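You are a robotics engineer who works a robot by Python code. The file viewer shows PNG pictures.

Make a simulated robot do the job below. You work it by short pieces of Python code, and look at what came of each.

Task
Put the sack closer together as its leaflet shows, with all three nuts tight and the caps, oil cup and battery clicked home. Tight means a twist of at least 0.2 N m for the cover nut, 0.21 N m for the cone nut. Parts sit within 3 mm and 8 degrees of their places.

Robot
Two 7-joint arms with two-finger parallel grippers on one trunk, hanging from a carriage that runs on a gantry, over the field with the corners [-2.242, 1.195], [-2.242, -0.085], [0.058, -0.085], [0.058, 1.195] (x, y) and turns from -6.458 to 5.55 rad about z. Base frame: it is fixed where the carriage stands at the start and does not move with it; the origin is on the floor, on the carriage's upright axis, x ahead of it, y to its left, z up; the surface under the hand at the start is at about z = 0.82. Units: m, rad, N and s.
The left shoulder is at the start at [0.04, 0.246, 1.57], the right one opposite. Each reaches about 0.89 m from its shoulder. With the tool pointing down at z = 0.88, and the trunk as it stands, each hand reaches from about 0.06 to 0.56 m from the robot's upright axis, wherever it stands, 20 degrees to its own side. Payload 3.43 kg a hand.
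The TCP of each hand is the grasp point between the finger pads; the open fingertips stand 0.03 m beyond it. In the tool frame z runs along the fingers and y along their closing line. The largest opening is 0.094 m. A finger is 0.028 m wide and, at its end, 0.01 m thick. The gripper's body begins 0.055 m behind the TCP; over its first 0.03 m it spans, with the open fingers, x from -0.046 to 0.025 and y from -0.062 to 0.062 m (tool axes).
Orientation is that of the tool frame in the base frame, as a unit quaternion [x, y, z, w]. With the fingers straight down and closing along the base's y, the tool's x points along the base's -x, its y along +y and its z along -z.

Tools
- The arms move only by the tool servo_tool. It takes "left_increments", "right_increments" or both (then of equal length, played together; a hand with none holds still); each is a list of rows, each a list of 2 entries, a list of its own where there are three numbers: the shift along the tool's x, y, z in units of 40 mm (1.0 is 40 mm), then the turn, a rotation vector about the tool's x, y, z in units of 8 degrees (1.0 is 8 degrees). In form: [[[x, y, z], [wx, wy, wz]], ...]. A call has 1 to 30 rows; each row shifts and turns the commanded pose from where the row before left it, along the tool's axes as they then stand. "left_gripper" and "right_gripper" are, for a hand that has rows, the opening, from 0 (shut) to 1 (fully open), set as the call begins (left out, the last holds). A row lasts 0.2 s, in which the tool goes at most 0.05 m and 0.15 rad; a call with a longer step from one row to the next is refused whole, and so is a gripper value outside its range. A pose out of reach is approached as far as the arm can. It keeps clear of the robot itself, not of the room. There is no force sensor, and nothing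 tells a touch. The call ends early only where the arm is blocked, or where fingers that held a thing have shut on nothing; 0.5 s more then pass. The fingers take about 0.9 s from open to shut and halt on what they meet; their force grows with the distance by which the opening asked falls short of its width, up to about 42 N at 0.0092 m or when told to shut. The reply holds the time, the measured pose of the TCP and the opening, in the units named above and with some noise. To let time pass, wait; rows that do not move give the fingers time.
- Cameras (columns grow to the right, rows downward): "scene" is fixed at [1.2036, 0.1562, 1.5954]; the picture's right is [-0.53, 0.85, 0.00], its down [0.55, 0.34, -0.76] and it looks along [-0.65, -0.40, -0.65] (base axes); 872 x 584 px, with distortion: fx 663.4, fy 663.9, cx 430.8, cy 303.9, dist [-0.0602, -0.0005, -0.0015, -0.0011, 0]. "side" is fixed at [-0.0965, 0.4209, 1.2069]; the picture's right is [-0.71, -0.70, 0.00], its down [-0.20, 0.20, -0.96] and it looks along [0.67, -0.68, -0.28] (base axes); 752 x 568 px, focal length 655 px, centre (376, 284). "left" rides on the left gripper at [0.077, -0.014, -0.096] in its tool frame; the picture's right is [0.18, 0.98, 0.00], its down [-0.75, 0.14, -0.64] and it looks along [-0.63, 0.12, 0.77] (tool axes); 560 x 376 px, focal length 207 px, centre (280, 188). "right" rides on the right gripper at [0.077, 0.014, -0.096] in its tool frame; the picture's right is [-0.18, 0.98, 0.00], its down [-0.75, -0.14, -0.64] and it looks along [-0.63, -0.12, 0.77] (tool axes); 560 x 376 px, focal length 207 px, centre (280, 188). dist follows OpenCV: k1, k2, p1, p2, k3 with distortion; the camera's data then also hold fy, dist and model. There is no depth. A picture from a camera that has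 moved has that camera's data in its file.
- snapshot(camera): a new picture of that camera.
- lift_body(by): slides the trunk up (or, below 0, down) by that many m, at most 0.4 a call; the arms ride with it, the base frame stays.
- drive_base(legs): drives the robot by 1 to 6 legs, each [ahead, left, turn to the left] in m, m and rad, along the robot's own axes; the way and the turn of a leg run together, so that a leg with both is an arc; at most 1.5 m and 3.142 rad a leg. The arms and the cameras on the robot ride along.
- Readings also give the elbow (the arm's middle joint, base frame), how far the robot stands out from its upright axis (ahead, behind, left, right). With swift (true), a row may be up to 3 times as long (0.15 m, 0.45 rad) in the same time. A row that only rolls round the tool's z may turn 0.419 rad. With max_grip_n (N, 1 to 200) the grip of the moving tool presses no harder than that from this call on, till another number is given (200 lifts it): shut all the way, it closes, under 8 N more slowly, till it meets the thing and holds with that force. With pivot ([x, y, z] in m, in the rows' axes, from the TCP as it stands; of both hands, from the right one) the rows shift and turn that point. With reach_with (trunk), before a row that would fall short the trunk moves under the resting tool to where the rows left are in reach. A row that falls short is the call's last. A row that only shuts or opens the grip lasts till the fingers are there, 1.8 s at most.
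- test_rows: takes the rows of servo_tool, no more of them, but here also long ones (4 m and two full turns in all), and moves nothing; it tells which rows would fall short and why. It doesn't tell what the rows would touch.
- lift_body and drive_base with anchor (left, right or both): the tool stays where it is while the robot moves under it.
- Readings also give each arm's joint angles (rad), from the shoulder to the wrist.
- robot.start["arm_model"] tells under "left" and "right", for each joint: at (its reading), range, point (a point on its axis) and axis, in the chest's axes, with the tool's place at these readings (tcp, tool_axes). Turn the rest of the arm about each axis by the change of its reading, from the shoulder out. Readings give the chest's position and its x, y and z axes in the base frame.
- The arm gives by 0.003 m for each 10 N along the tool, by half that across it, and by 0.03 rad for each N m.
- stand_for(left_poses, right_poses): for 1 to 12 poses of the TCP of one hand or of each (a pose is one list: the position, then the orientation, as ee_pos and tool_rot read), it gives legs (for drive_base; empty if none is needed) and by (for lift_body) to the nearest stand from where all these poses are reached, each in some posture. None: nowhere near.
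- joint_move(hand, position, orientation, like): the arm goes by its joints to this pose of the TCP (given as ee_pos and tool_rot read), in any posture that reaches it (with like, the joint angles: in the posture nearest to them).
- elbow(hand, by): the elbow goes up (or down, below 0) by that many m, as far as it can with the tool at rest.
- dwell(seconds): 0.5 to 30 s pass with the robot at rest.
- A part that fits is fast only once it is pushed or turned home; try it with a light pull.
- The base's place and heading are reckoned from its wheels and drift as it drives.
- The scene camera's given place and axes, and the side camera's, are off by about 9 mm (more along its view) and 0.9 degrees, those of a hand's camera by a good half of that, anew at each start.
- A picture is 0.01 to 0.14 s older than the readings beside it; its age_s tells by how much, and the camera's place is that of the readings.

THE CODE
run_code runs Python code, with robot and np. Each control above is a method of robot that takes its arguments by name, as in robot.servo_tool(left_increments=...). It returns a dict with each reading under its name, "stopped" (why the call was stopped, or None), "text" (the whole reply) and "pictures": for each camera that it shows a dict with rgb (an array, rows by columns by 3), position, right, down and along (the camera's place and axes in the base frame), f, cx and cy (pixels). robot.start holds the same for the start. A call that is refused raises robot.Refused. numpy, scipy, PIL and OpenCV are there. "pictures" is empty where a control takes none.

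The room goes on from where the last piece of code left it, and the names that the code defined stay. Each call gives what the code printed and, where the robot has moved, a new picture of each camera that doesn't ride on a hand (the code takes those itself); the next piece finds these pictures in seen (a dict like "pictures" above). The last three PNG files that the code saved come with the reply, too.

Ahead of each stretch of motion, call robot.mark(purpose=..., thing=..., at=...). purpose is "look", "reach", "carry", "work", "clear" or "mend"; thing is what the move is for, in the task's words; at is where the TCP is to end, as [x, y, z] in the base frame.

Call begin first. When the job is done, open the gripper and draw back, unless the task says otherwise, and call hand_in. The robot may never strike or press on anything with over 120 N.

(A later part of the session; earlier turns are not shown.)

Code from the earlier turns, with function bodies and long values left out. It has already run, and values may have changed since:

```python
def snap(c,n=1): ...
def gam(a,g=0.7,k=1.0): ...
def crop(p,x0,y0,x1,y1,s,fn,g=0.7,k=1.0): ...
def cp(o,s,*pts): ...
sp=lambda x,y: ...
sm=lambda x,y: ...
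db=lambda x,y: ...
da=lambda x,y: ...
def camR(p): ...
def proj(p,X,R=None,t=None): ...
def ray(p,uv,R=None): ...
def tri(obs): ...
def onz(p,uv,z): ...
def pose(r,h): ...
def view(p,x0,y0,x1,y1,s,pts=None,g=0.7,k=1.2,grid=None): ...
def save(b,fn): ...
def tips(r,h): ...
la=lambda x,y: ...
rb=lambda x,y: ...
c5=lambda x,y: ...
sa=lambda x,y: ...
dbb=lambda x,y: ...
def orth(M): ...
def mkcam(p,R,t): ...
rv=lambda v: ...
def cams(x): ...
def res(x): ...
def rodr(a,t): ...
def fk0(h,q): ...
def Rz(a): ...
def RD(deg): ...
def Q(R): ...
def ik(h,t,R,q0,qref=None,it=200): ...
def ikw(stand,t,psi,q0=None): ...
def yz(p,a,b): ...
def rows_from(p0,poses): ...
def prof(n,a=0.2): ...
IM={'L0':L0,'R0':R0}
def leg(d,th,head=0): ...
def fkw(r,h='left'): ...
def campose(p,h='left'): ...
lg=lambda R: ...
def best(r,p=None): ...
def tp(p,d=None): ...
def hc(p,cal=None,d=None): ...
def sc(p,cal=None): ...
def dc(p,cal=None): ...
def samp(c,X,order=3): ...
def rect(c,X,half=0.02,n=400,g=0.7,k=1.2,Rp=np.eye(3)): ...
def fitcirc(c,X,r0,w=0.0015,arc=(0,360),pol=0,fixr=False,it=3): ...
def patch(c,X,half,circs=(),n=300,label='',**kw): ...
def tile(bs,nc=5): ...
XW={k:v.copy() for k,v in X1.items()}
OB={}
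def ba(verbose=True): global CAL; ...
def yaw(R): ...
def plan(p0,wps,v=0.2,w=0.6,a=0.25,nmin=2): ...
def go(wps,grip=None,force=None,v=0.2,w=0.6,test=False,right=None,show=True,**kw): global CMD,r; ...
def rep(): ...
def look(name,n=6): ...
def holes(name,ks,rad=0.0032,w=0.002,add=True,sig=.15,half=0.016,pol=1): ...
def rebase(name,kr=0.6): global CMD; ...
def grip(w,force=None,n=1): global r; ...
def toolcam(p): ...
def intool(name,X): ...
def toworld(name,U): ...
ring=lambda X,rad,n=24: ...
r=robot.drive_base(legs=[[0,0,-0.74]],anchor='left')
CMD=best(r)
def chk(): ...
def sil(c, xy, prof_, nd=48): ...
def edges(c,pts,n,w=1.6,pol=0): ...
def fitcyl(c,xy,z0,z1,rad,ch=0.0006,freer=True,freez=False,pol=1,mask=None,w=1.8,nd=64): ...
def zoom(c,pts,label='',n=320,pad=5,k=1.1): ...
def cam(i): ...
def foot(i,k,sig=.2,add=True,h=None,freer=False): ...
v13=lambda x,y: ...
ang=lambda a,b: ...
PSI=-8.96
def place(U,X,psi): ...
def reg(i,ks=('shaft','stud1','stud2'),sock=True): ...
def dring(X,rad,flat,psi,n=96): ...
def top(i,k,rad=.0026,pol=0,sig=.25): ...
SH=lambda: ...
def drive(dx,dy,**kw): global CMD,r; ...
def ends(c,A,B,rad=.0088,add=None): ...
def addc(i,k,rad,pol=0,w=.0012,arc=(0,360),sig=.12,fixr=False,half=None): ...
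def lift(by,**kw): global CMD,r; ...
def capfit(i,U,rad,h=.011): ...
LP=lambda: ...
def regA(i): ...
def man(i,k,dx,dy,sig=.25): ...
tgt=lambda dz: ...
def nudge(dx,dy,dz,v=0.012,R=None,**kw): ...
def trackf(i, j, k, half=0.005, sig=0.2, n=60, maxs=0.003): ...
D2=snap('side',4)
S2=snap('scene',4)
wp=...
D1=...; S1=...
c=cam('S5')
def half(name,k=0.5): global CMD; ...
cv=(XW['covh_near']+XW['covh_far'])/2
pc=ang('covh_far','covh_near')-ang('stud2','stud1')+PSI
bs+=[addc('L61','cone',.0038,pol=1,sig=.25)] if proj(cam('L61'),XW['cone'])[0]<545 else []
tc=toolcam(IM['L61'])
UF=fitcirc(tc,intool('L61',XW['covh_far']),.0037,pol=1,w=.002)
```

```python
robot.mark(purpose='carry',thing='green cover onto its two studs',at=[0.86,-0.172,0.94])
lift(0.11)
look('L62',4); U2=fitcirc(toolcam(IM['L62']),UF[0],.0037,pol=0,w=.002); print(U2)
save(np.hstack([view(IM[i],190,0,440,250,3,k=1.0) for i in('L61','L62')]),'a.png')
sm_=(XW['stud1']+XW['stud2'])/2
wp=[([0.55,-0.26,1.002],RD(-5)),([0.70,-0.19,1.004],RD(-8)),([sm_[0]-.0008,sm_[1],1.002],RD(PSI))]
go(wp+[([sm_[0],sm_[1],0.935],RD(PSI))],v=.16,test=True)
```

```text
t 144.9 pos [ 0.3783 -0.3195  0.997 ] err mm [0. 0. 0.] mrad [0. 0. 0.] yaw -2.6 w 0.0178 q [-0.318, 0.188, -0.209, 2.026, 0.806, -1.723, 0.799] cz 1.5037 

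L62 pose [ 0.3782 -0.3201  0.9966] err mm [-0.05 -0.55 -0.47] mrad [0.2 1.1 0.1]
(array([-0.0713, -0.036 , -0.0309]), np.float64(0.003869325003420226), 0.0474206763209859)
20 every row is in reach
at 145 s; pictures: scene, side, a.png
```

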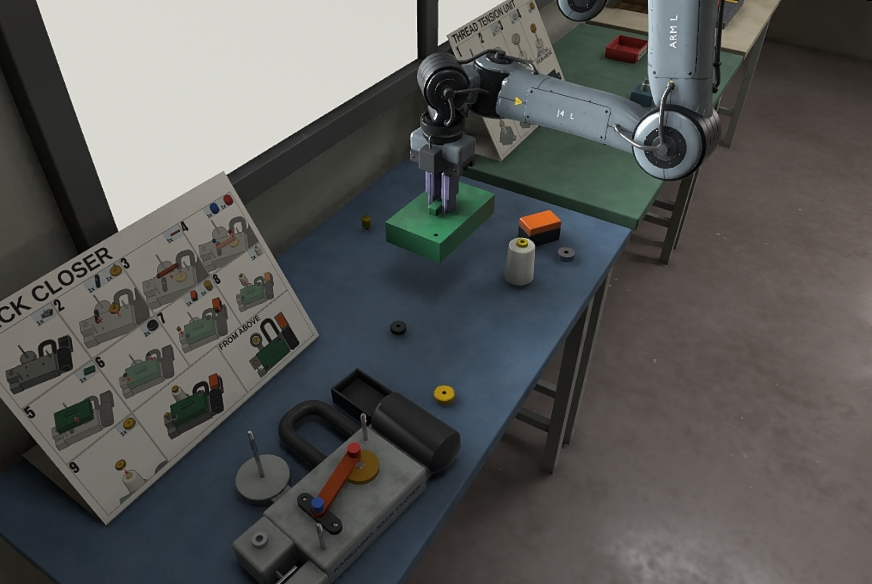

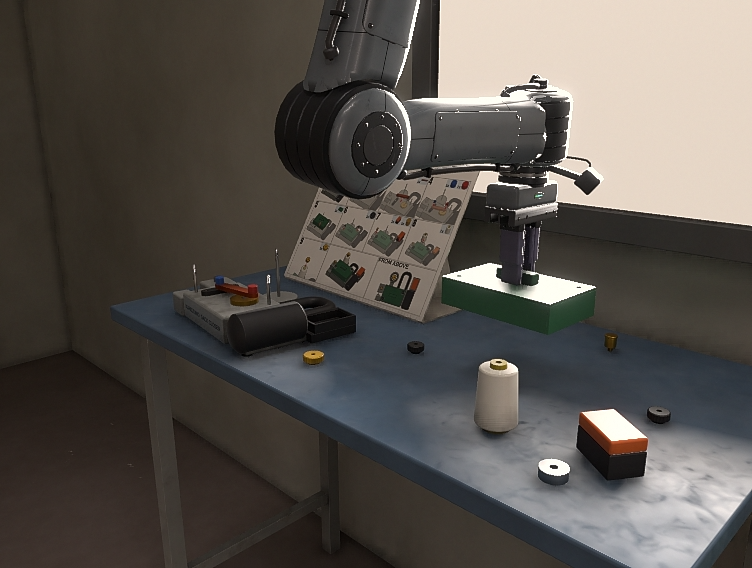

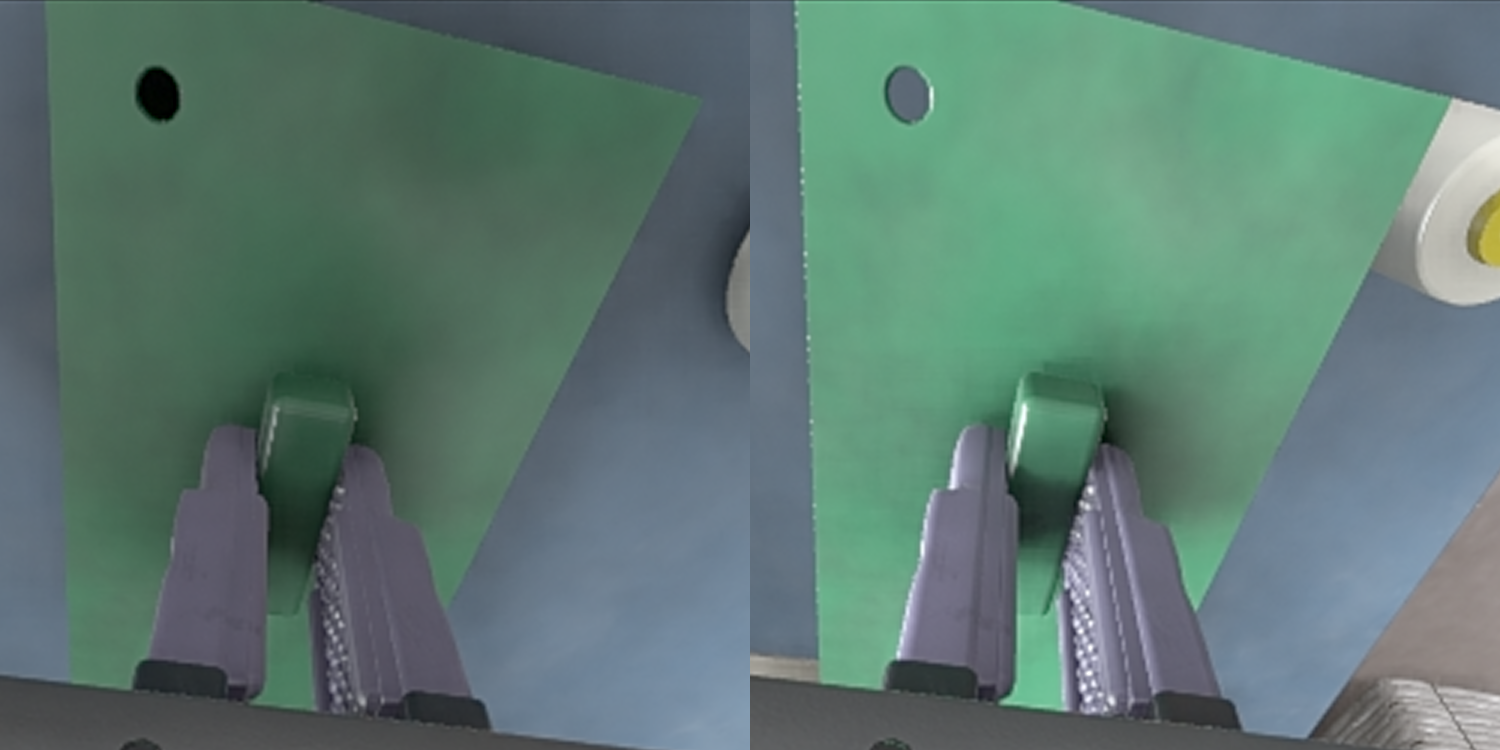

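```python
print(wp); print(CMD[0], yaw(CMD[1]))
```

```text
[([0.55, -0.26, 1.002], array([[-0.9962,  0.0872,  0.    ],
       [ 0.0872,  0.9962,  0.    ],
       [ 0.    ,  0.    , -1.    ]])), ([0.7, -0.19, 1.004], array([[-0.9903,  0.1392,  0.    ],
       [ 0.1392,  0.9903,  0.    ],
       [ 0.    ,  0.    , -1.    ]])), ([np.float64(0.8589375616042645), np.float64(-0.17164297482812318), 1.002], array([[-0.9878,  0.1557,  0.    ],
       [ 0.1557,  0.9878,  0.    ],
       [ 0.    ,  0.    , -1.    ]]))]
[ 0.3783 -0.3195  0.997 ] -2.604053544489141
at 145 s; pictures: none, as the robot has not moved
```

```python
robot.mark(purpose='carry',thing='green cover',at=[0.859,-0.172,0.94])
go(wp,v=.16); chk()
p=look('L63'); s=snap('scene',4); d=snap('side',4)
print(XW['stud1'],XW['stud2'],UF)
print(toworld('L63',UF[0]))
save(tile([view(p,0,0,560,376,2),view(s,200,200,760,576,2)],1) if False else view(p,0,0,560,376,2),'a.png')
save(view(s,0,100,500,500,2.5),'b.png')
```

```text
t 148.9 pos [ 0.8584 -0.1727  1.0009] err mm [-0.5 -1.1 -1.1] mrad [-3.1  2.   1.9] yaw -8.8 w 0.0178 q [0.274, 0.51, 1.079, 0.963, 0.396, -1.534, -0.311] cz 1.5037 
L63 pose [ 0.8582 -0.1726  1.0009] err mm [-0.74 -0.99 -1.1 ] mrad [-2.2  2.4  1.5]
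[ 0.9363 -0.1471  0.9205] [ 0.7831 -0.1962  0.9206] (array([-0.0713, -0.0359, -0.0309]), np.float64(0.003735746035157818), 0.055814942044392524)
[ 0.7821 -0.1972  0.9702]
at 149 s; pictures: scene, side, a.png, b.png
```

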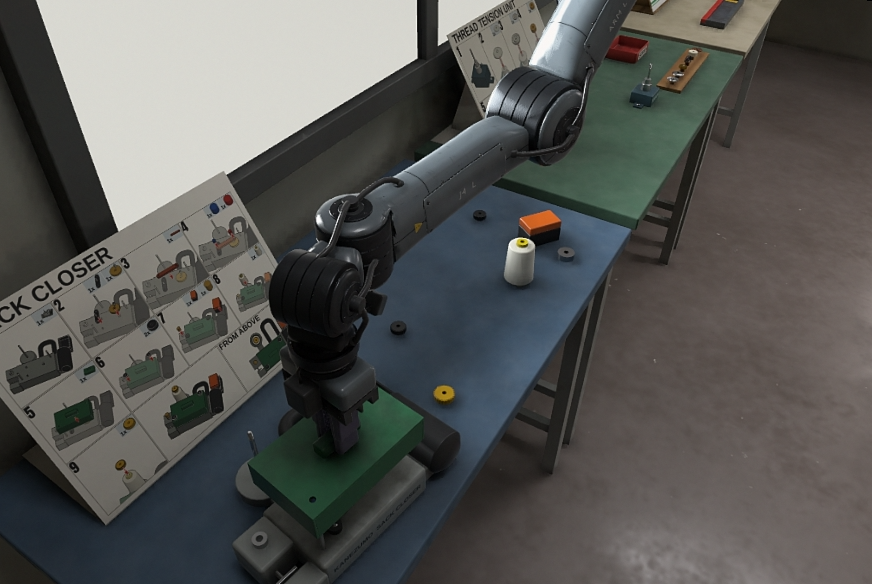

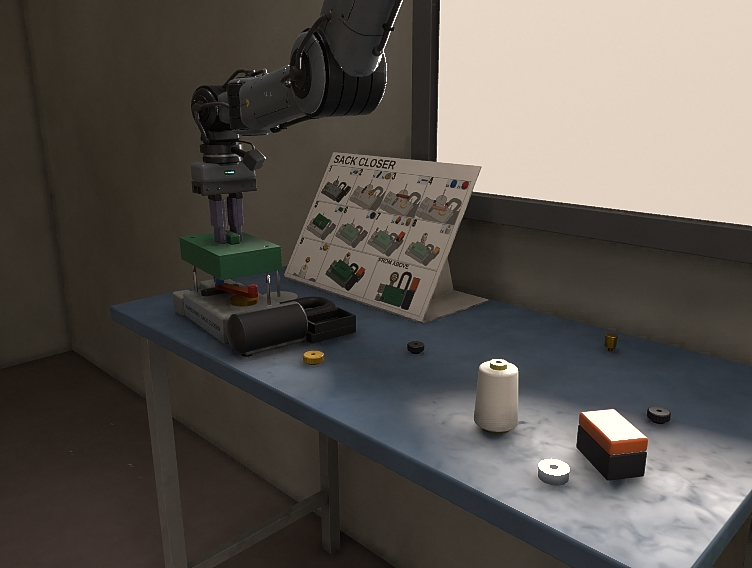

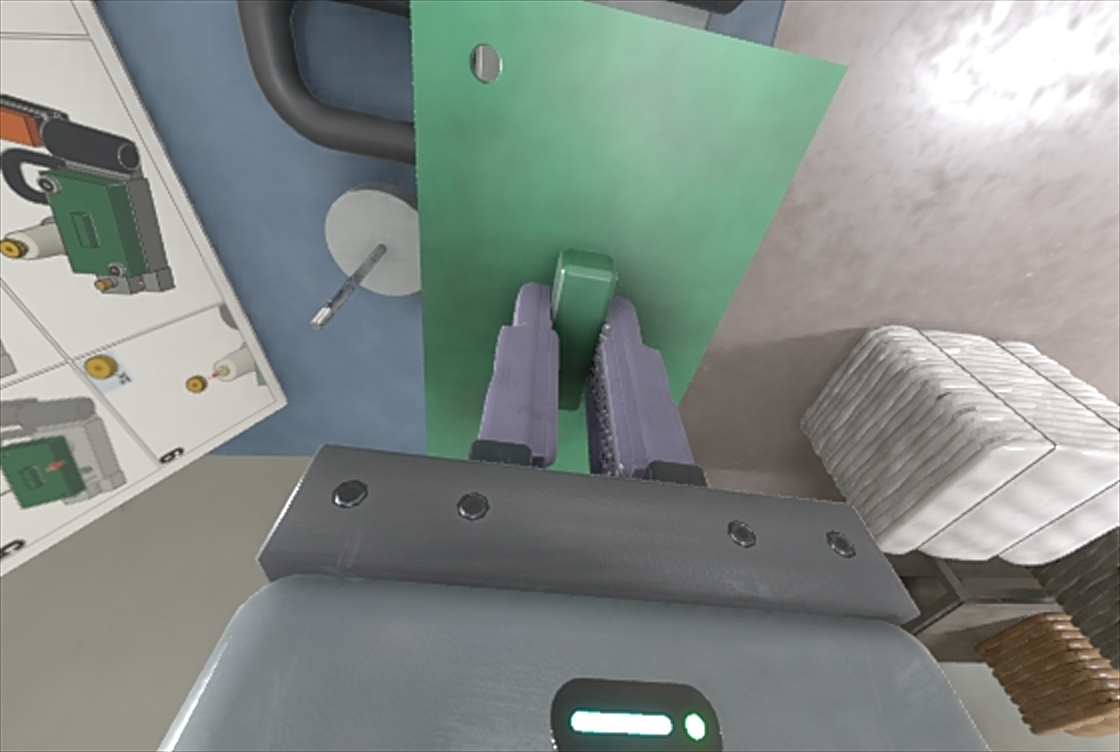

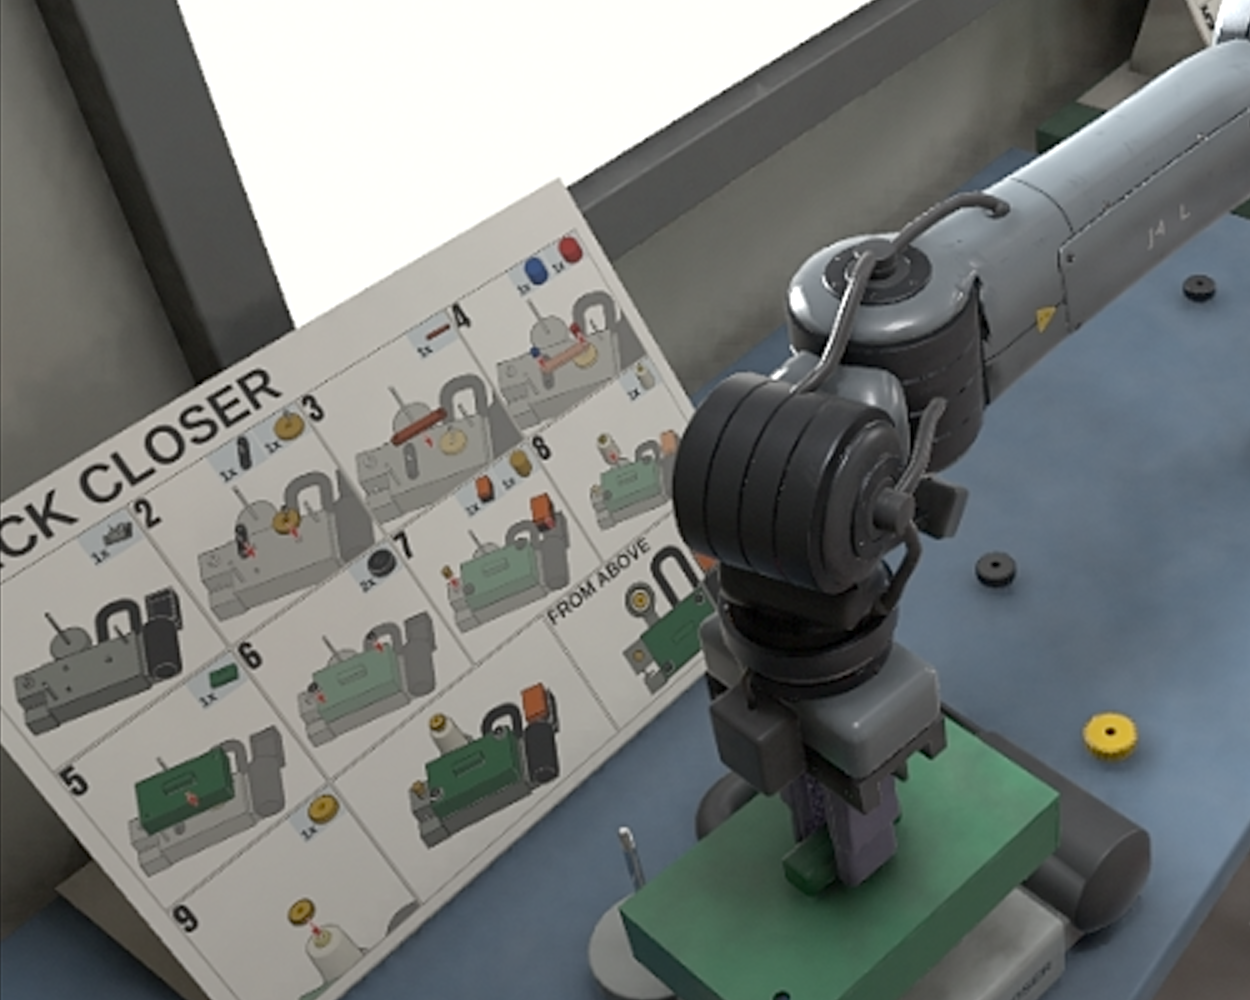

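```python
c=cam('L63'); H2=toworld('L63',UF[0]); H1=toworld('L63',[0.0724,0.0364,-0.0308])
print(H1,H2, (H1-XW['stud1'])*1e3,(H2-XW['stud2'])*1e3)
u=proj(c,H2); print(u, proj(c,XW['stud2']))
a=view(p,int(u[0])-25,int(u[1])-25,int(u[0])+25,int(u[1])+25,12,pts=[proj(c,x) for x in ring(H2,0.0037)][::3]+[proj(c,XW['stud2'])])
cs=sc(s); u=proj(cs,H1)
b=view(s,int(u[0])-25,int(u[1])-25,int(u[0])+25,int(u[1])+25,12,pts=[proj(cs,x) for x in ring(H1,0.0037)][::3])
save(np.hstack([a,b]),'a.png')
```

```text
[ 0.9353 -0.1479  0.9699] [ 0.7821 -0.1972  0.9702] [-1.0709 -0.794  49.3289] [-1.0301 -1.0046 49.5807]
[242.6106  31.7622] [254.5083  29.6523]
at 149 s; pictures: a.png
```

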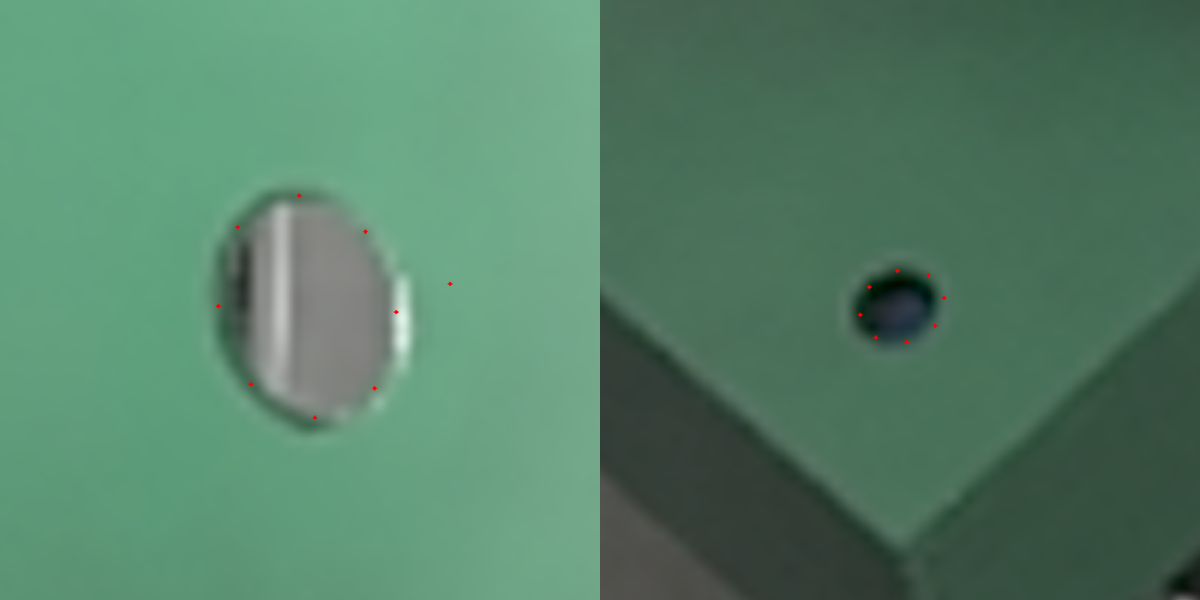

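```python
go([([0.8594,-0.1713,0.9585],RD(PSI))],v=.05); chk()
p=look('L64'); s=snap('scene',6); d=snap('side',4)
def covchk(n,s):
    p=IM[n]; c=cam(n); H2=toworld(n,UF[0]); H1=toworld(n,[0.0724,0.0364,-0.0308])
    print(H1,H2, (H1-XW['stud1'])*1e3,(H2-XW['stud2'])*1e3)
    u=proj(c,H2)
    a=view(p,int(u[0])-25,int(u[1])-25,int(u[0])+25,int(u[1])+25,12,pts=[proj(c,x) for x in ring(H2,0.0037)][::3]+[proj(c,XW['stud2'])])
    cs=sc(s); u=proj(cs,H1)
    b=view(s,int(u[0])-25,int(u[1])-25,int(u[0])+25,int(u[1])+25,12,pts=[proj(cs,x) for x in ring(H1,0.0037)][::3]+[proj(cs,XW['stud1'])],k=1.8)
    print('scene hole',fitcirc(cs,H1,0.0037,0.002))
    save(np.hstack([a,b]),'a.png')
covchk('L64',s)
save(view(d,150,200,370,370,5),'b.png')
```

```text
t 150.5 pos [ 0.8587 -0.1718  0.9586] err mm [-0.7 -0.5  0.1] mrad [-2.7  2.5  1.2] yaw -8.9 w 0.0178 q [0.312, 0.534, 1.119, 0.785, 0.347, -1.384, -0.297] cz 1.5037 
L64 pose [ 0.8585 -0.1726  0.9582] err mm [-0.89 -1.25 -0.33] mrad [-2.7  3.   0.7]
[ 0.9356 -0.1479  0.9271] [ 0.7824 -0.1971  0.9275] [-0.7574 -0.7969  6.5461] [-0.7581 -0.8771  6.9057]
scene hole (array([ 0.936 , -0.1478,  0.9271]), np.float64(0.0036337373070161267), 0.07898406879562869)
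at 150 s; pictures: scene, side, a.png, b.png
```

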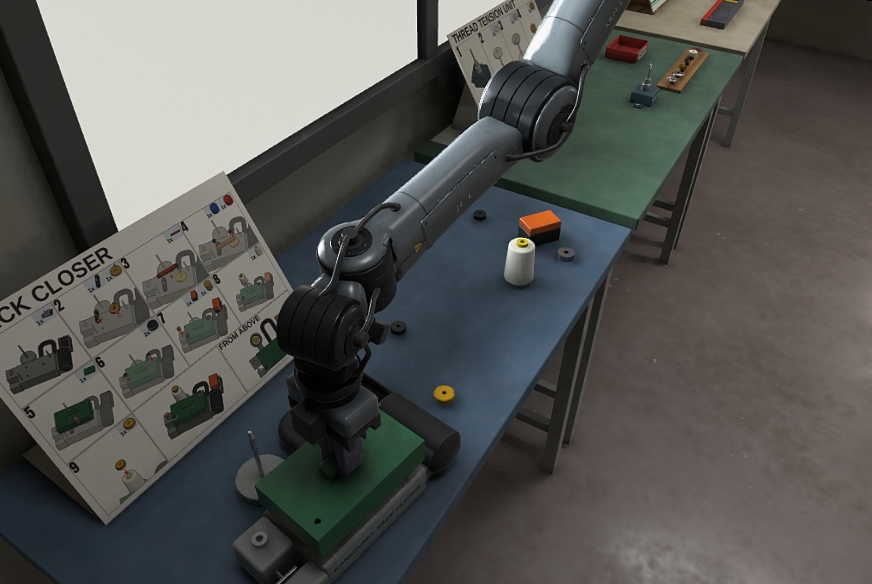

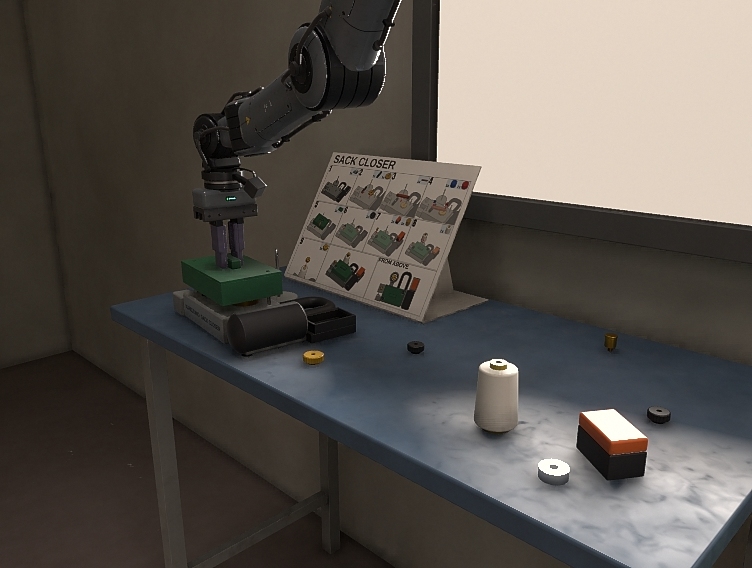

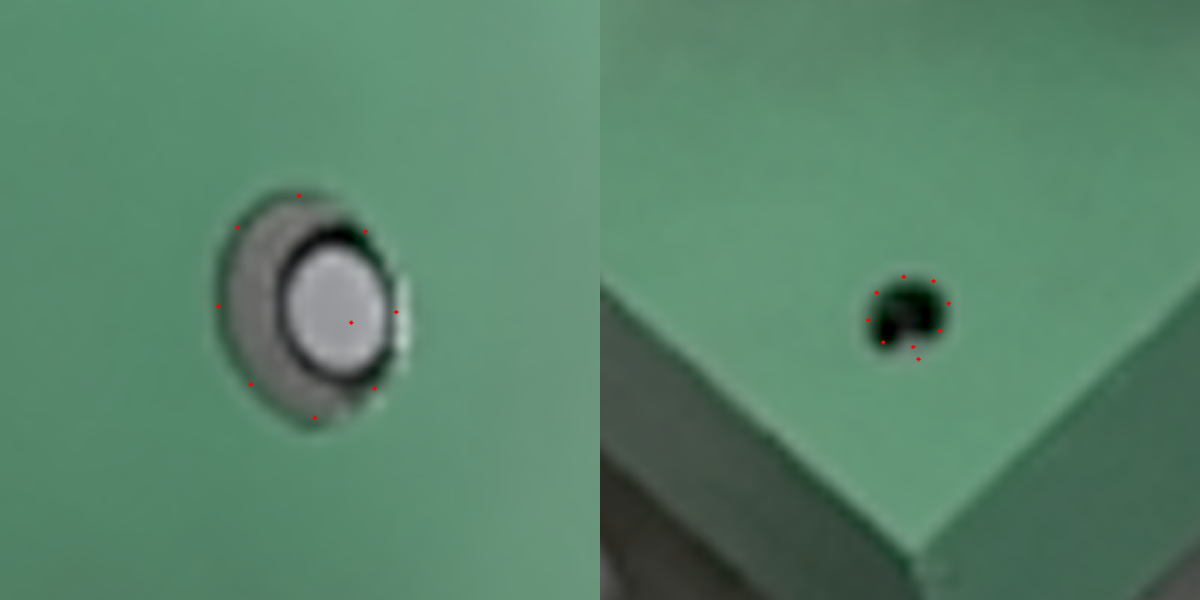

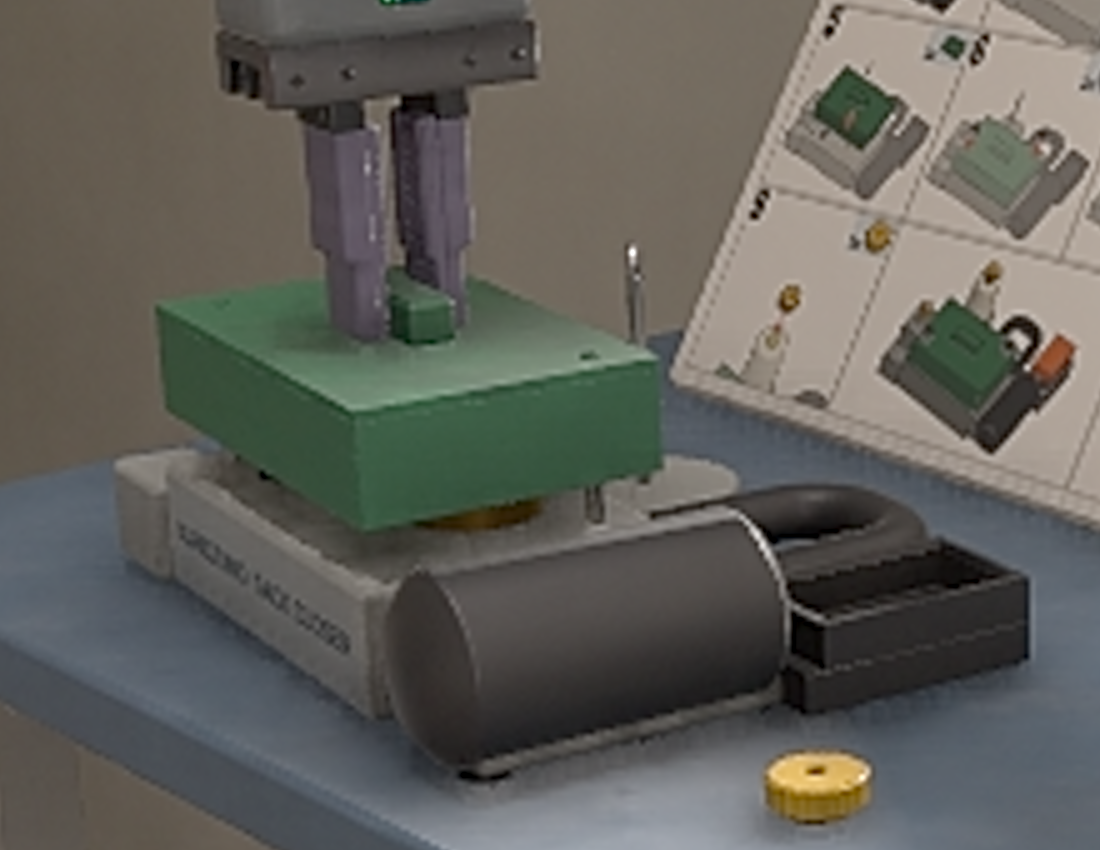

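```python
c=cam('L64'); X,rr,e=fitcirc(c,XW['stud2']+[-.0005,-.0007,0],0.0022,0.0008,pol=-1); print(X,rr,e,(toworld('L64',UF[0])-X)*1e3)
go([(CMD[0]+[0.0003,0.0003,-0.003],CMD[1]),(CMD[0]+[0.0003,0.0003,-0.0195],CMD[1])],v=.016); chk()
p=look('L65'); s=snap('scene',6); d=snap('side',4)
covchk('L65',s)
save(view(d,150,200,370,370,5),'b.png')
```

```text
[ 0.7827 -0.1968  0.9206] 0.002088870389555598 0.030571094062569193 [-0.3407 -0.3009  6.9057]
t 152.2 pos [ 0.8592 -0.1713  0.9401] err mm [-0.5 -0.3  1.1] mrad [-1.   0.2  1.8] yaw -8.9 w 0.0178 q [0.33, 0.559, 1.134, 0.684, 0.319, -1.307, -0.281] cz 1.5038 
L65 pose [ 0.8591 -0.1713  0.9397] err mm [-0.61 -0.33  0.72] mrad [-0.7  0.4  1.5]
[ 0.9362 -0.1466  0.9089] [ 0.7831 -0.1958  0.9088] [ -0.1213   0.5524 -11.6517] [ -0.0804   0.3404 -11.7835]
scene hole (array([ 0.9379, -0.1465,  0.9089]), np.float64(0.003914761387451157), 0.21198441479236552)
at 152 s; pictures: scene, side, a.png, b.png
```

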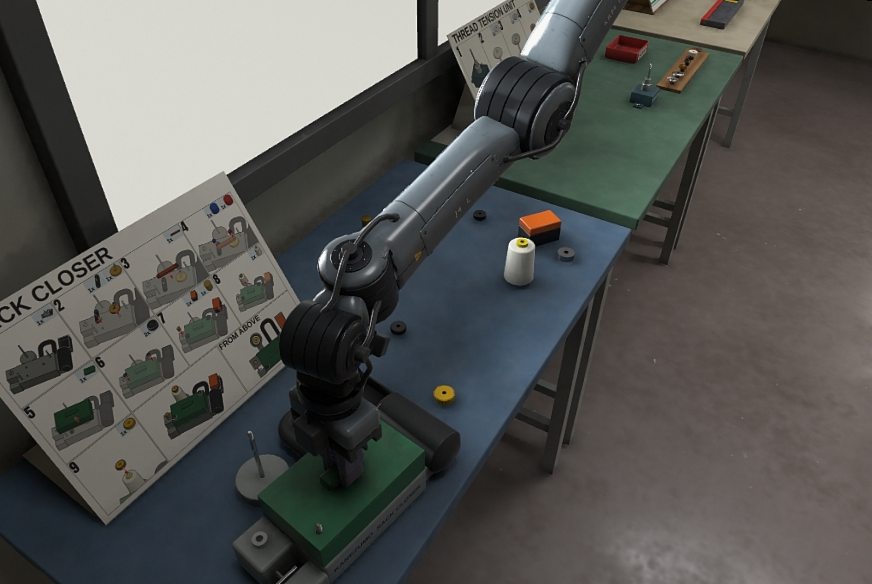

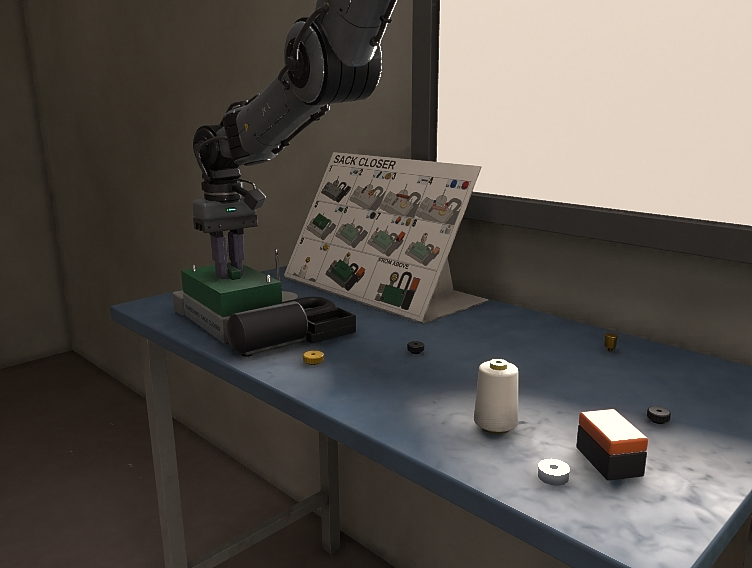

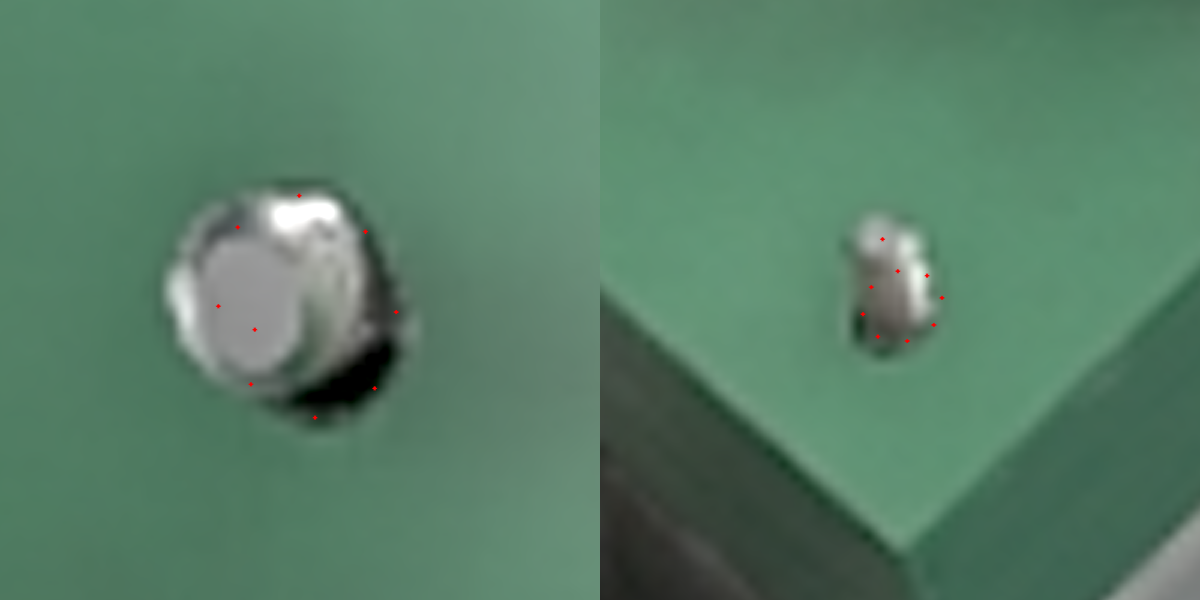

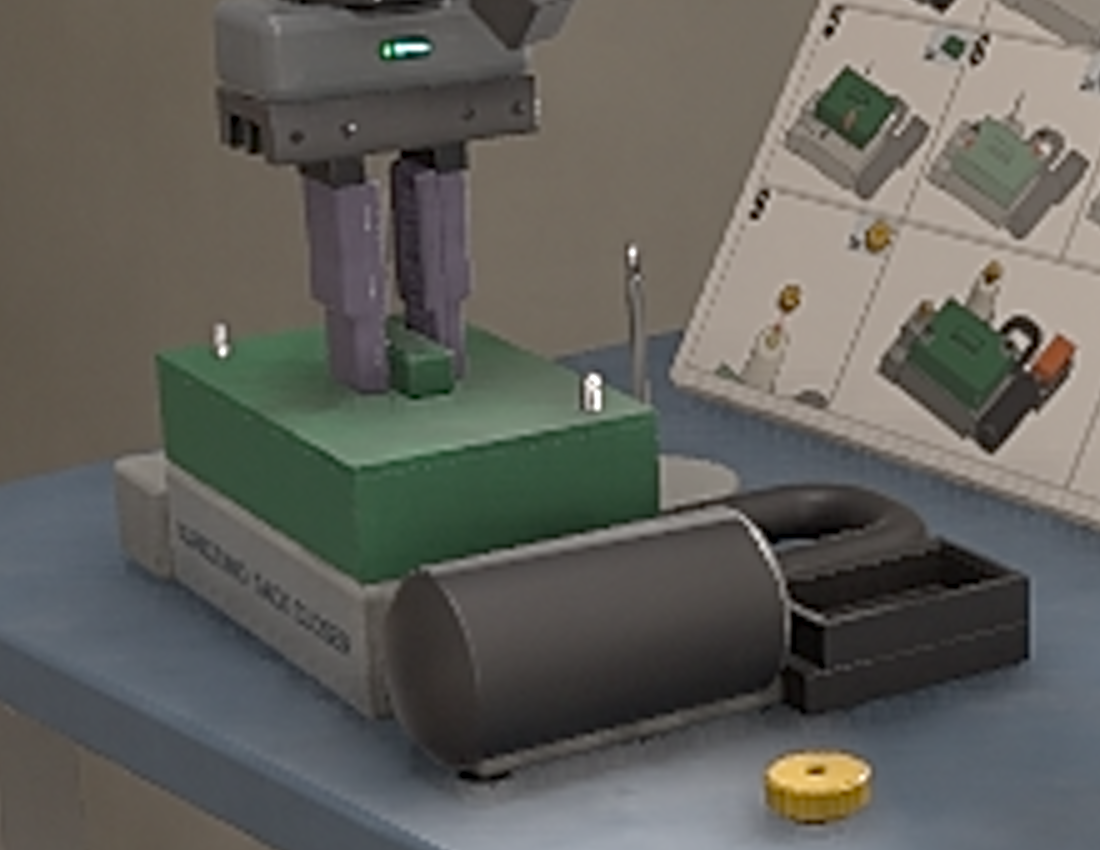

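```python
cp=r['chest position']; hd=np.arctan2(r['chest axes'][0][1],r['chest axes'][0][0]); print(cp,hd)
for cz in (1.50,1.45,1.42,1.39,1.36,1.32):
    for nm,t,ps in (('s2',[.783,-.197,.94],-9),('s2hi',[.783,-.197,.965],-9),('s1',[.9365,-.1475,.94],-9),('s1hi',[.9365,-.1475,.965],-9),('nA',[.5453,-.303,.85],30),('nAhi',[.5453,-.303,.93],30),('nB',[.181,-.344,.85],-60)):
        q,e,el=ikw([cp[0],cp[1],hd,cz],t,ps); print(cz,nm,np.round(q,2),np.round(e,4))
    print()
```

```text
[0.0558, -0.0682, 1.5038] -1.3855405200509836
1.5 s2 [ 0.15  0.29  1.09  1.16  0.   -1.49  0.12] 0.0001
1.5 s2hi [ 0.15  0.28  1.09  1.25  0.   -1.57  0.11] 0.0
1.5 s1 [ 0.41  0.88  1.06  0.18  0.   -1.08 -0.02] 29.8785
1.5 s1hi [ 0.44  0.91  1.04  0.18  0.   -1.13 -0.02] 19.0068
1.5 nA [-0.08 -0.05  0.6   1.42 -0.01 -1.32  1.32] 0.0001
1.5 nAhi [-0.13 -0.09  0.59  1.7   0.   -1.55  1.31] 0.0001
1.5 nB [-0.16  0.11 -0.59  1.51 -0.01 -1.32  0.95] 0.0001

1.45 s2 [ 0.14  0.28  1.09  1.32  0.01 -1.64  0.11] 0.0
1.45 s2hi [ 0.14  0.28  1.09  1.39  0.01 -1.71  0.11] 0.0
1.45 s1 [ 0.46  0.93  1.01  0.18  0.   -1.18 -0.02] 8.8329
1.45 s1hi [ 0.45  0.92  1.02  0.27  0.   -1.27 -0.02] 0.0047
1.45 nA [-0.11 -0.08  0.59  1.6   0.   -1.46  1.31] 0.0001
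1.45 nAhi [-0.13 -0.09  0.59  1.84  0.01 -1.68  1.3 ] 0.0001
1.45 nB [-0.19  0.13 -0.59  1.69 -0.01 -1.45  0.95] 0.0001

1.42 s2 [ 0.14  0.28  1.09  1.4   0.01 -1.72  0.11] 0.0
1.42 s2hi [ 0.15  0.29  1.09  1.46  0.01 -1.79  0.11] 0.0001
1.42 s1 [ 0.42  0.89  1.05  0.36  0.   -1.32 -0.02] 0.0022
1.42 s1hi [ 0.37  0.83  1.09  0.56  0.   -1.45 -0.02] 0.0008
1.42 nA [-0.13 -0.09  0.59  1.7   0.   -1.55  1.31] 0.0001
1.42 nAhi [-0.13 -0.08  0.59  1.92  0.01 -1.77  1.3 ] 0.0001
1.42 nB [-0.2   0.14 -0.59  1.78 -0.   -1.54  0.94] 0.0001

1.39 s2 [ 0.15  0.29  1.09  1.47  0.01 -1.8   0.11] 0.0001
1.39 s2hi [ 0.15  0.3   1.09  1.53  0.   -1.86  0.11] 0.0055
1.39 s1 [ 0.36  0.82  1.09  0.59  0.   -1.47 -0.02] 0.0007
1.39 s1hi [ 0.35  0.8   1.1   0.7   0.   -1.56 -0.02] 0.0005
1.39 nA [-0.13 -0.09  0.59  1.79  0.01 -1.63  1.3 ] 0.0001
1.39 nAhi [-0.12 -0.07  0.59  1.99  0.01 -1.85  1.31] 0.0049
1.39 nB [-0.21  0.14 -0.59  1.87 -0.   -1.62  0.94] 0.0001

1.36 s2 [ 0.16  0.3   1.09  1.54  0.   -1.88  0.12] 0.0067
1.36 s2hi [ 0.16  0.32  1.08  1.58  0.   -1.94  0.12] 0.0127
1.36 s1 [ 0.35  0.8   1.1   0.72  0.   -1.57 -0.02] 0.0005
1.36 s1hi [ 0.34  0.79  1.11  0.8   0.   -1.65 -0.02] 0.0004
1.36 nA [-0.13 -0.09  0.59  1.87  0.01 -1.71  1.3 ] 0.0001
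1.36 nAhi [-0.1  -0.06  0.59  2.05  0.01 -1.94  1.31] 0.0144
1.36 nB [-0.21  0.14 -0.59  1.95  0.   -1.7   0.94] 0.0001

1.32 s2 [ 0.17  0.33  1.08  1.61  0.   -1.98  0.12] 0.0161
1.32 s2hi [ 0.18  0.35  1.08  1.64  0.   -2.01  0.12] 8.5517
1.32 s1 [ 0.34  0.79  1.11  0.84  0.   -1.69 -0.02] 0.0003
1.32 s1hi [ 0.35  0.8   1.1   0.9   0.   -1.75 -0.02] 0.0003
1.32 nA [-0.12 -0.08  0.59  1.97  0.01 -1.82  1.3 ] 0.0017
1.32 nAhi [-0.08 -0.06  0.6   2.13  0.   -2.01  1.31] 10.4655
1.32 nB [-0.2   0.14 -0.59  2.05  0.01 -1.81  0.94] 0.0008
at 152 s; pictures: none, as the robot has not moved
```

```python
robot.mark(purpose='clear',thing='green cover',at=[0.859,-0.172,0.985])
grip(0.04)
A=XW['nutA'].copy(); print(A)
robot.mark(purpose='reach',thing='cover nut (black)',at=[A[0],A[1],0.852])
t0=CMD[0].copy()
go([(t0+[0,0,0.022],CMD[1]),(t0+[-0.02,-0.005,0.048],RD(-5)),([0.70,-0.24,0.985],RD(30)),([0.575,-0.295,0.94],RD(65)),([A[0],A[1],0.89],RD(70))],v=.2,w=.7); chk()
p=look('L66')
b=holes('L66',['nutA'],0.00315)
save(view(p,0,0,560,376,2),'a.png'); save(b[0],'b.png')
```

```text
t 152.9 pos [ 0.8597 -0.1719  0.9399] err mm [-0.  -0.9  0.9] mrad [-1.5  0.3  3. ] yaw -8.8 w 0.0395 q [0.332, 0.56, 1.134, 0.681, 0.319, -1.306, -0.281] cz 1.5037 
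[ 0.5453 -0.303   0.8328]
t 156.1 pos [ 0.543  -0.304   0.8917] err mm [-2.2 -1.   1.7] mrad [-1.3  2.2 -1.8] yaw 69.9 w 0.0395 q [0.136, -0.201, 0.707, 1.449, 1.028, -1.292, 0.899] cz 1.504 
L66 pose [ 0.5434 -0.304   0.8913] err mm [-1.85 -1.02  1.35] mrad [-0.9  2.6 -2.5]
L66 nutA [ 0.5451 -0.3024  0.8328] [-0.17  0.66] r 3.11 0.05
at 156 s; pictures: scene, side, a.png, b.png
```

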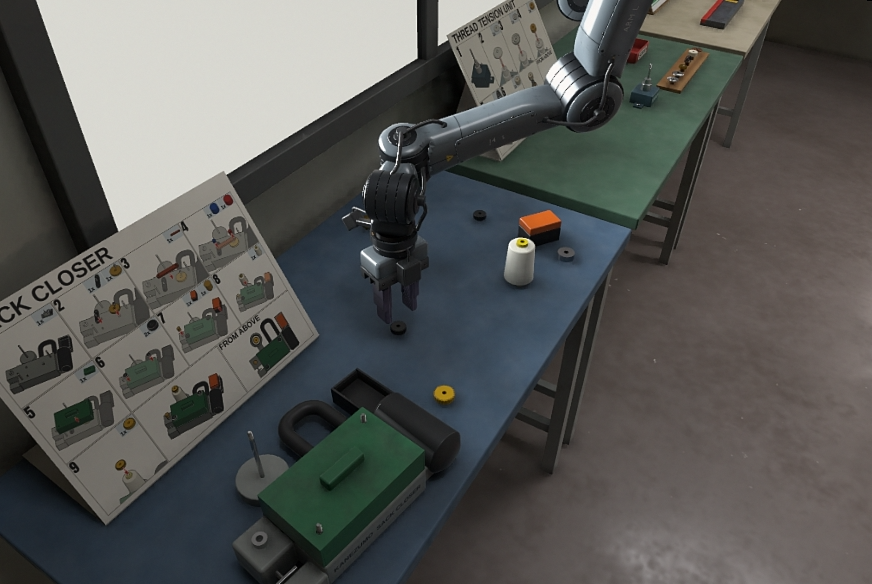

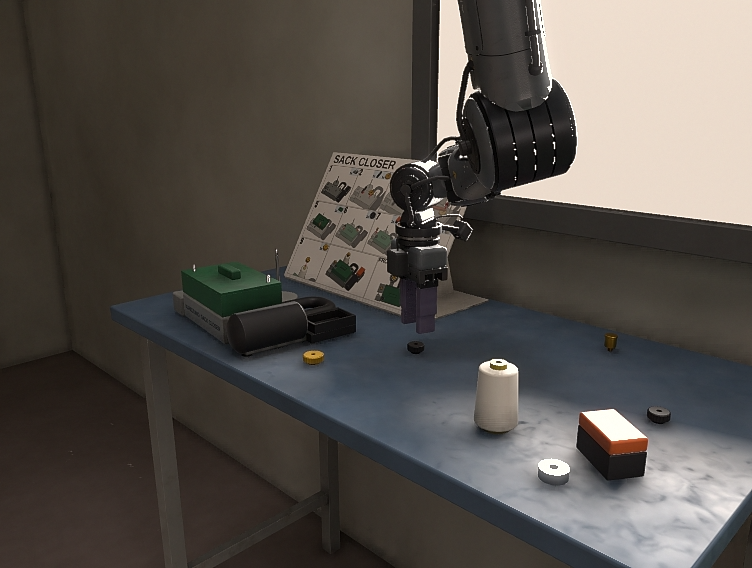

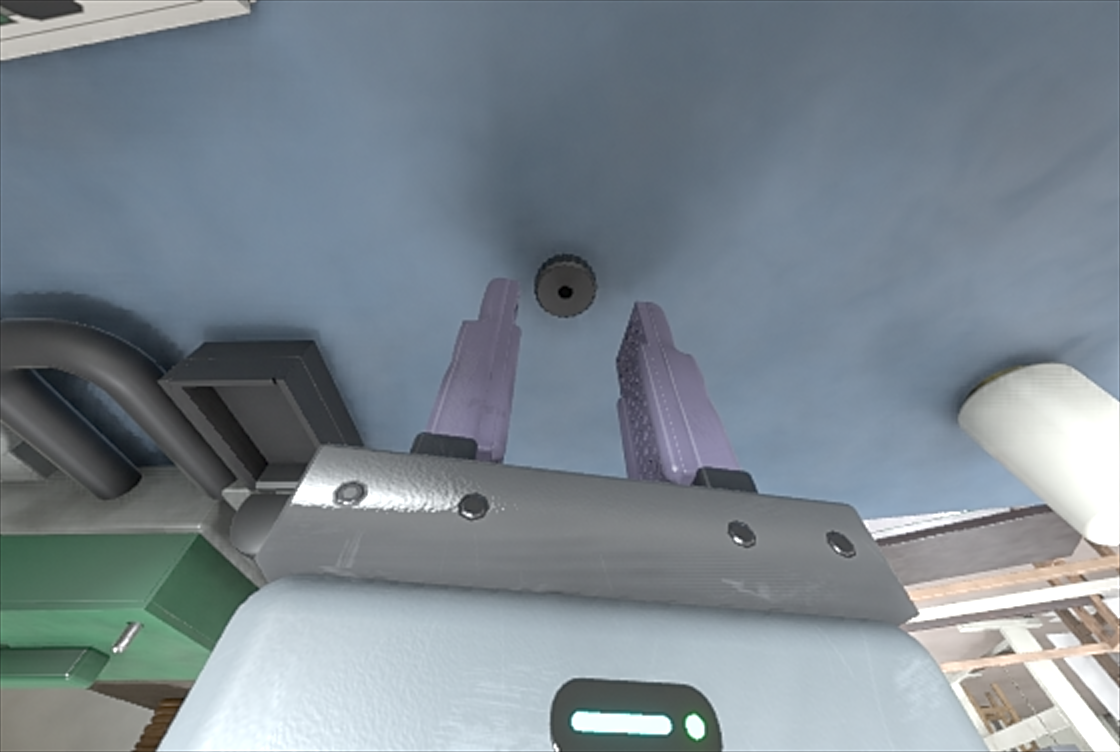

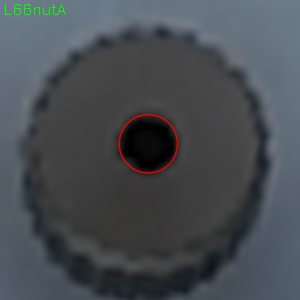

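```python
ba(False); A=XW['nutA'].copy(); print(A)
half('L66')
go([([A[0],A[1],0.872],RD(70)),([A[0],A[1],0.8515],RD(70))],v=.06); chk()
p=look('L67'); b=holes('L67',['nutA'],0.00315); ba(False); print(XW['nutA'],intool('L67',XW['nutA'])*1e3)
d=snap('side',6)
save(np.hstack([view(p,230,110,350,230,5),view(d,385,315,445,375,10,k=1.8)]),'a.png')
```

```text
[ 0.5452 -0.303   0.8329]
t 157.7 pos [ 0.5453 -0.3031  0.8519] err mm [ 0.1 -0.2  0.4] mrad [-0.3  0.7 -2.7] yaw 69.8 w 0.0395 q [0.178, -0.223, 0.838, 1.328, 0.792, -1.173, 1.028] cz 1.5053 
L67 pose [ 0.5455 -0.3026  0.8516] err mm [0.23 0.34 0.12] mrad [-0.   1.4 -2.2]
L67 nutA [ 0.5448 -0.3026  0.8329] [-0.43  0.35] r 3.26 0.05
[ 0.5452 -0.3029  0.833 ] [ -0.3235   0.5325 -18.554 ]
at 158 s; pictures: scene, side, a.png
```

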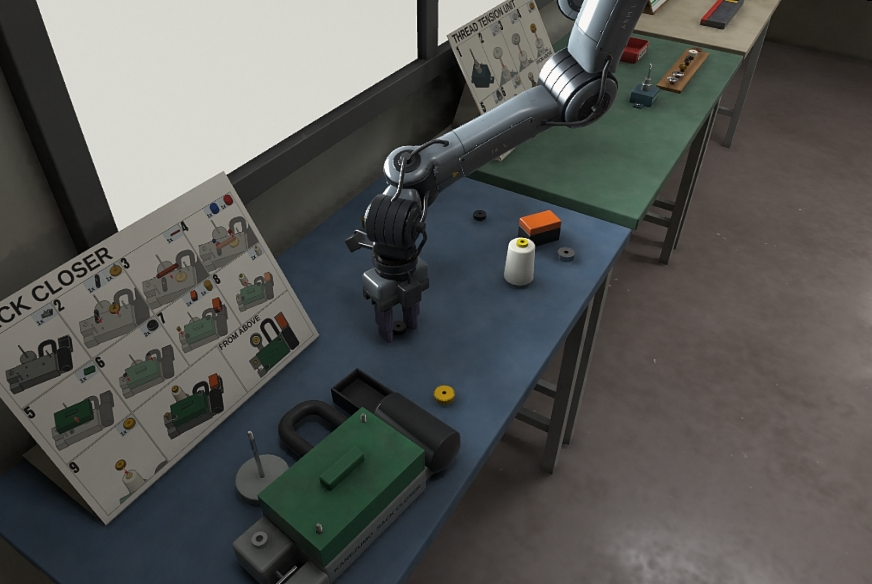

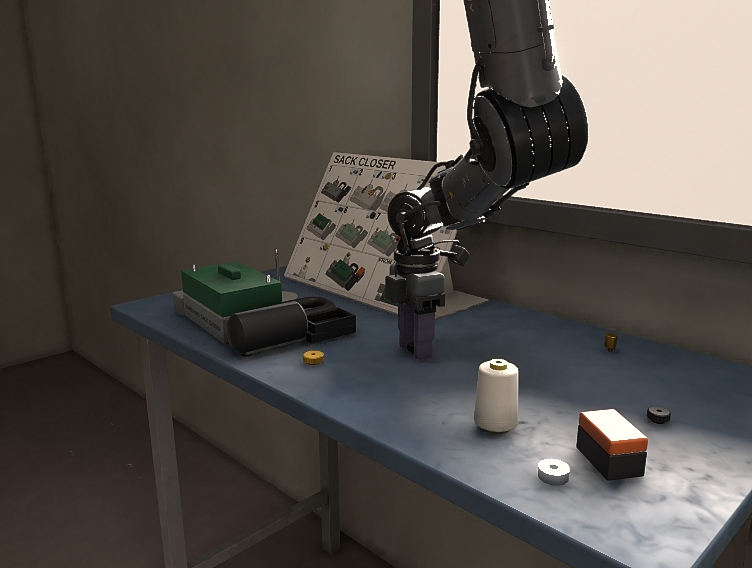

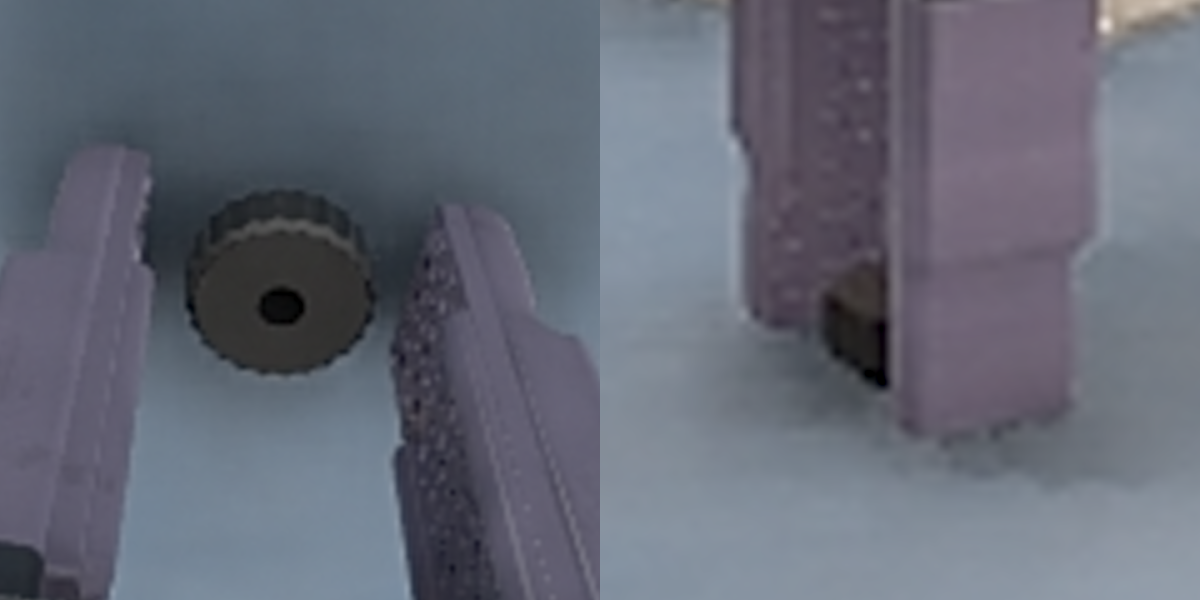

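```python
grip(0,15)
p=look('L68'); tc=toolcam(p)
UN=fitcirc(tc,[0,0,-0.01855],0.0032,0.0018,pol=1,it=4); print(UN[0]*1e3,UN[1:])
print(fitcirc(tc,UN[0],0.0128,0.0015,arc=(-90,90),pol=1,it=4))
save(view(p,230,110,350,230,5,pts=[proj(tc,x) for x in ring(UN[0],UN[1])][::2]),'a.png')
S2=np.array([0.7829,-0.1966,0.9205])
for y in (150,165,175):
    wp=[(CMD[0]+[0.002,0.002,0.03],RD(71)),([0.60,-0.28,0.96],RD(95)),([0.72,-0.225,0.995],RD(y-15)),([S2[0],S2[1],0.985],RD(y))]
    go(wp,v=.16,w=.7,test=True)
```

```text
t 159.6 pos [ 0.5458 -0.3033  0.8516] err mm [ 0.6 -0.4  0.1] mrad [-0.   0.2  1.1] yaw 70.1 w 0.0257 q [0.18, -0.222, 0.84, 1.326, 0.794, -1.171, 1.03] cz 1.5052 
L68 pose [ 0.5463 -0.3037  0.8512] err mm [ 1.03 -0.71 -0.27] mrad [-0.7  0.3  0.9]
[ -0.3302   0.2335 -18.55  ] (np.float64(0.003301822979422959), 0.044501869547542316)
(array([-0.0008,  0.0004, -0.0186]), np.float64(0.012598346486367958), 0.11324386684807575)
13 every row is in reach
15 every row is in reach
16 every row is in reach
at 160 s; pictures: scene, side, a.png
```

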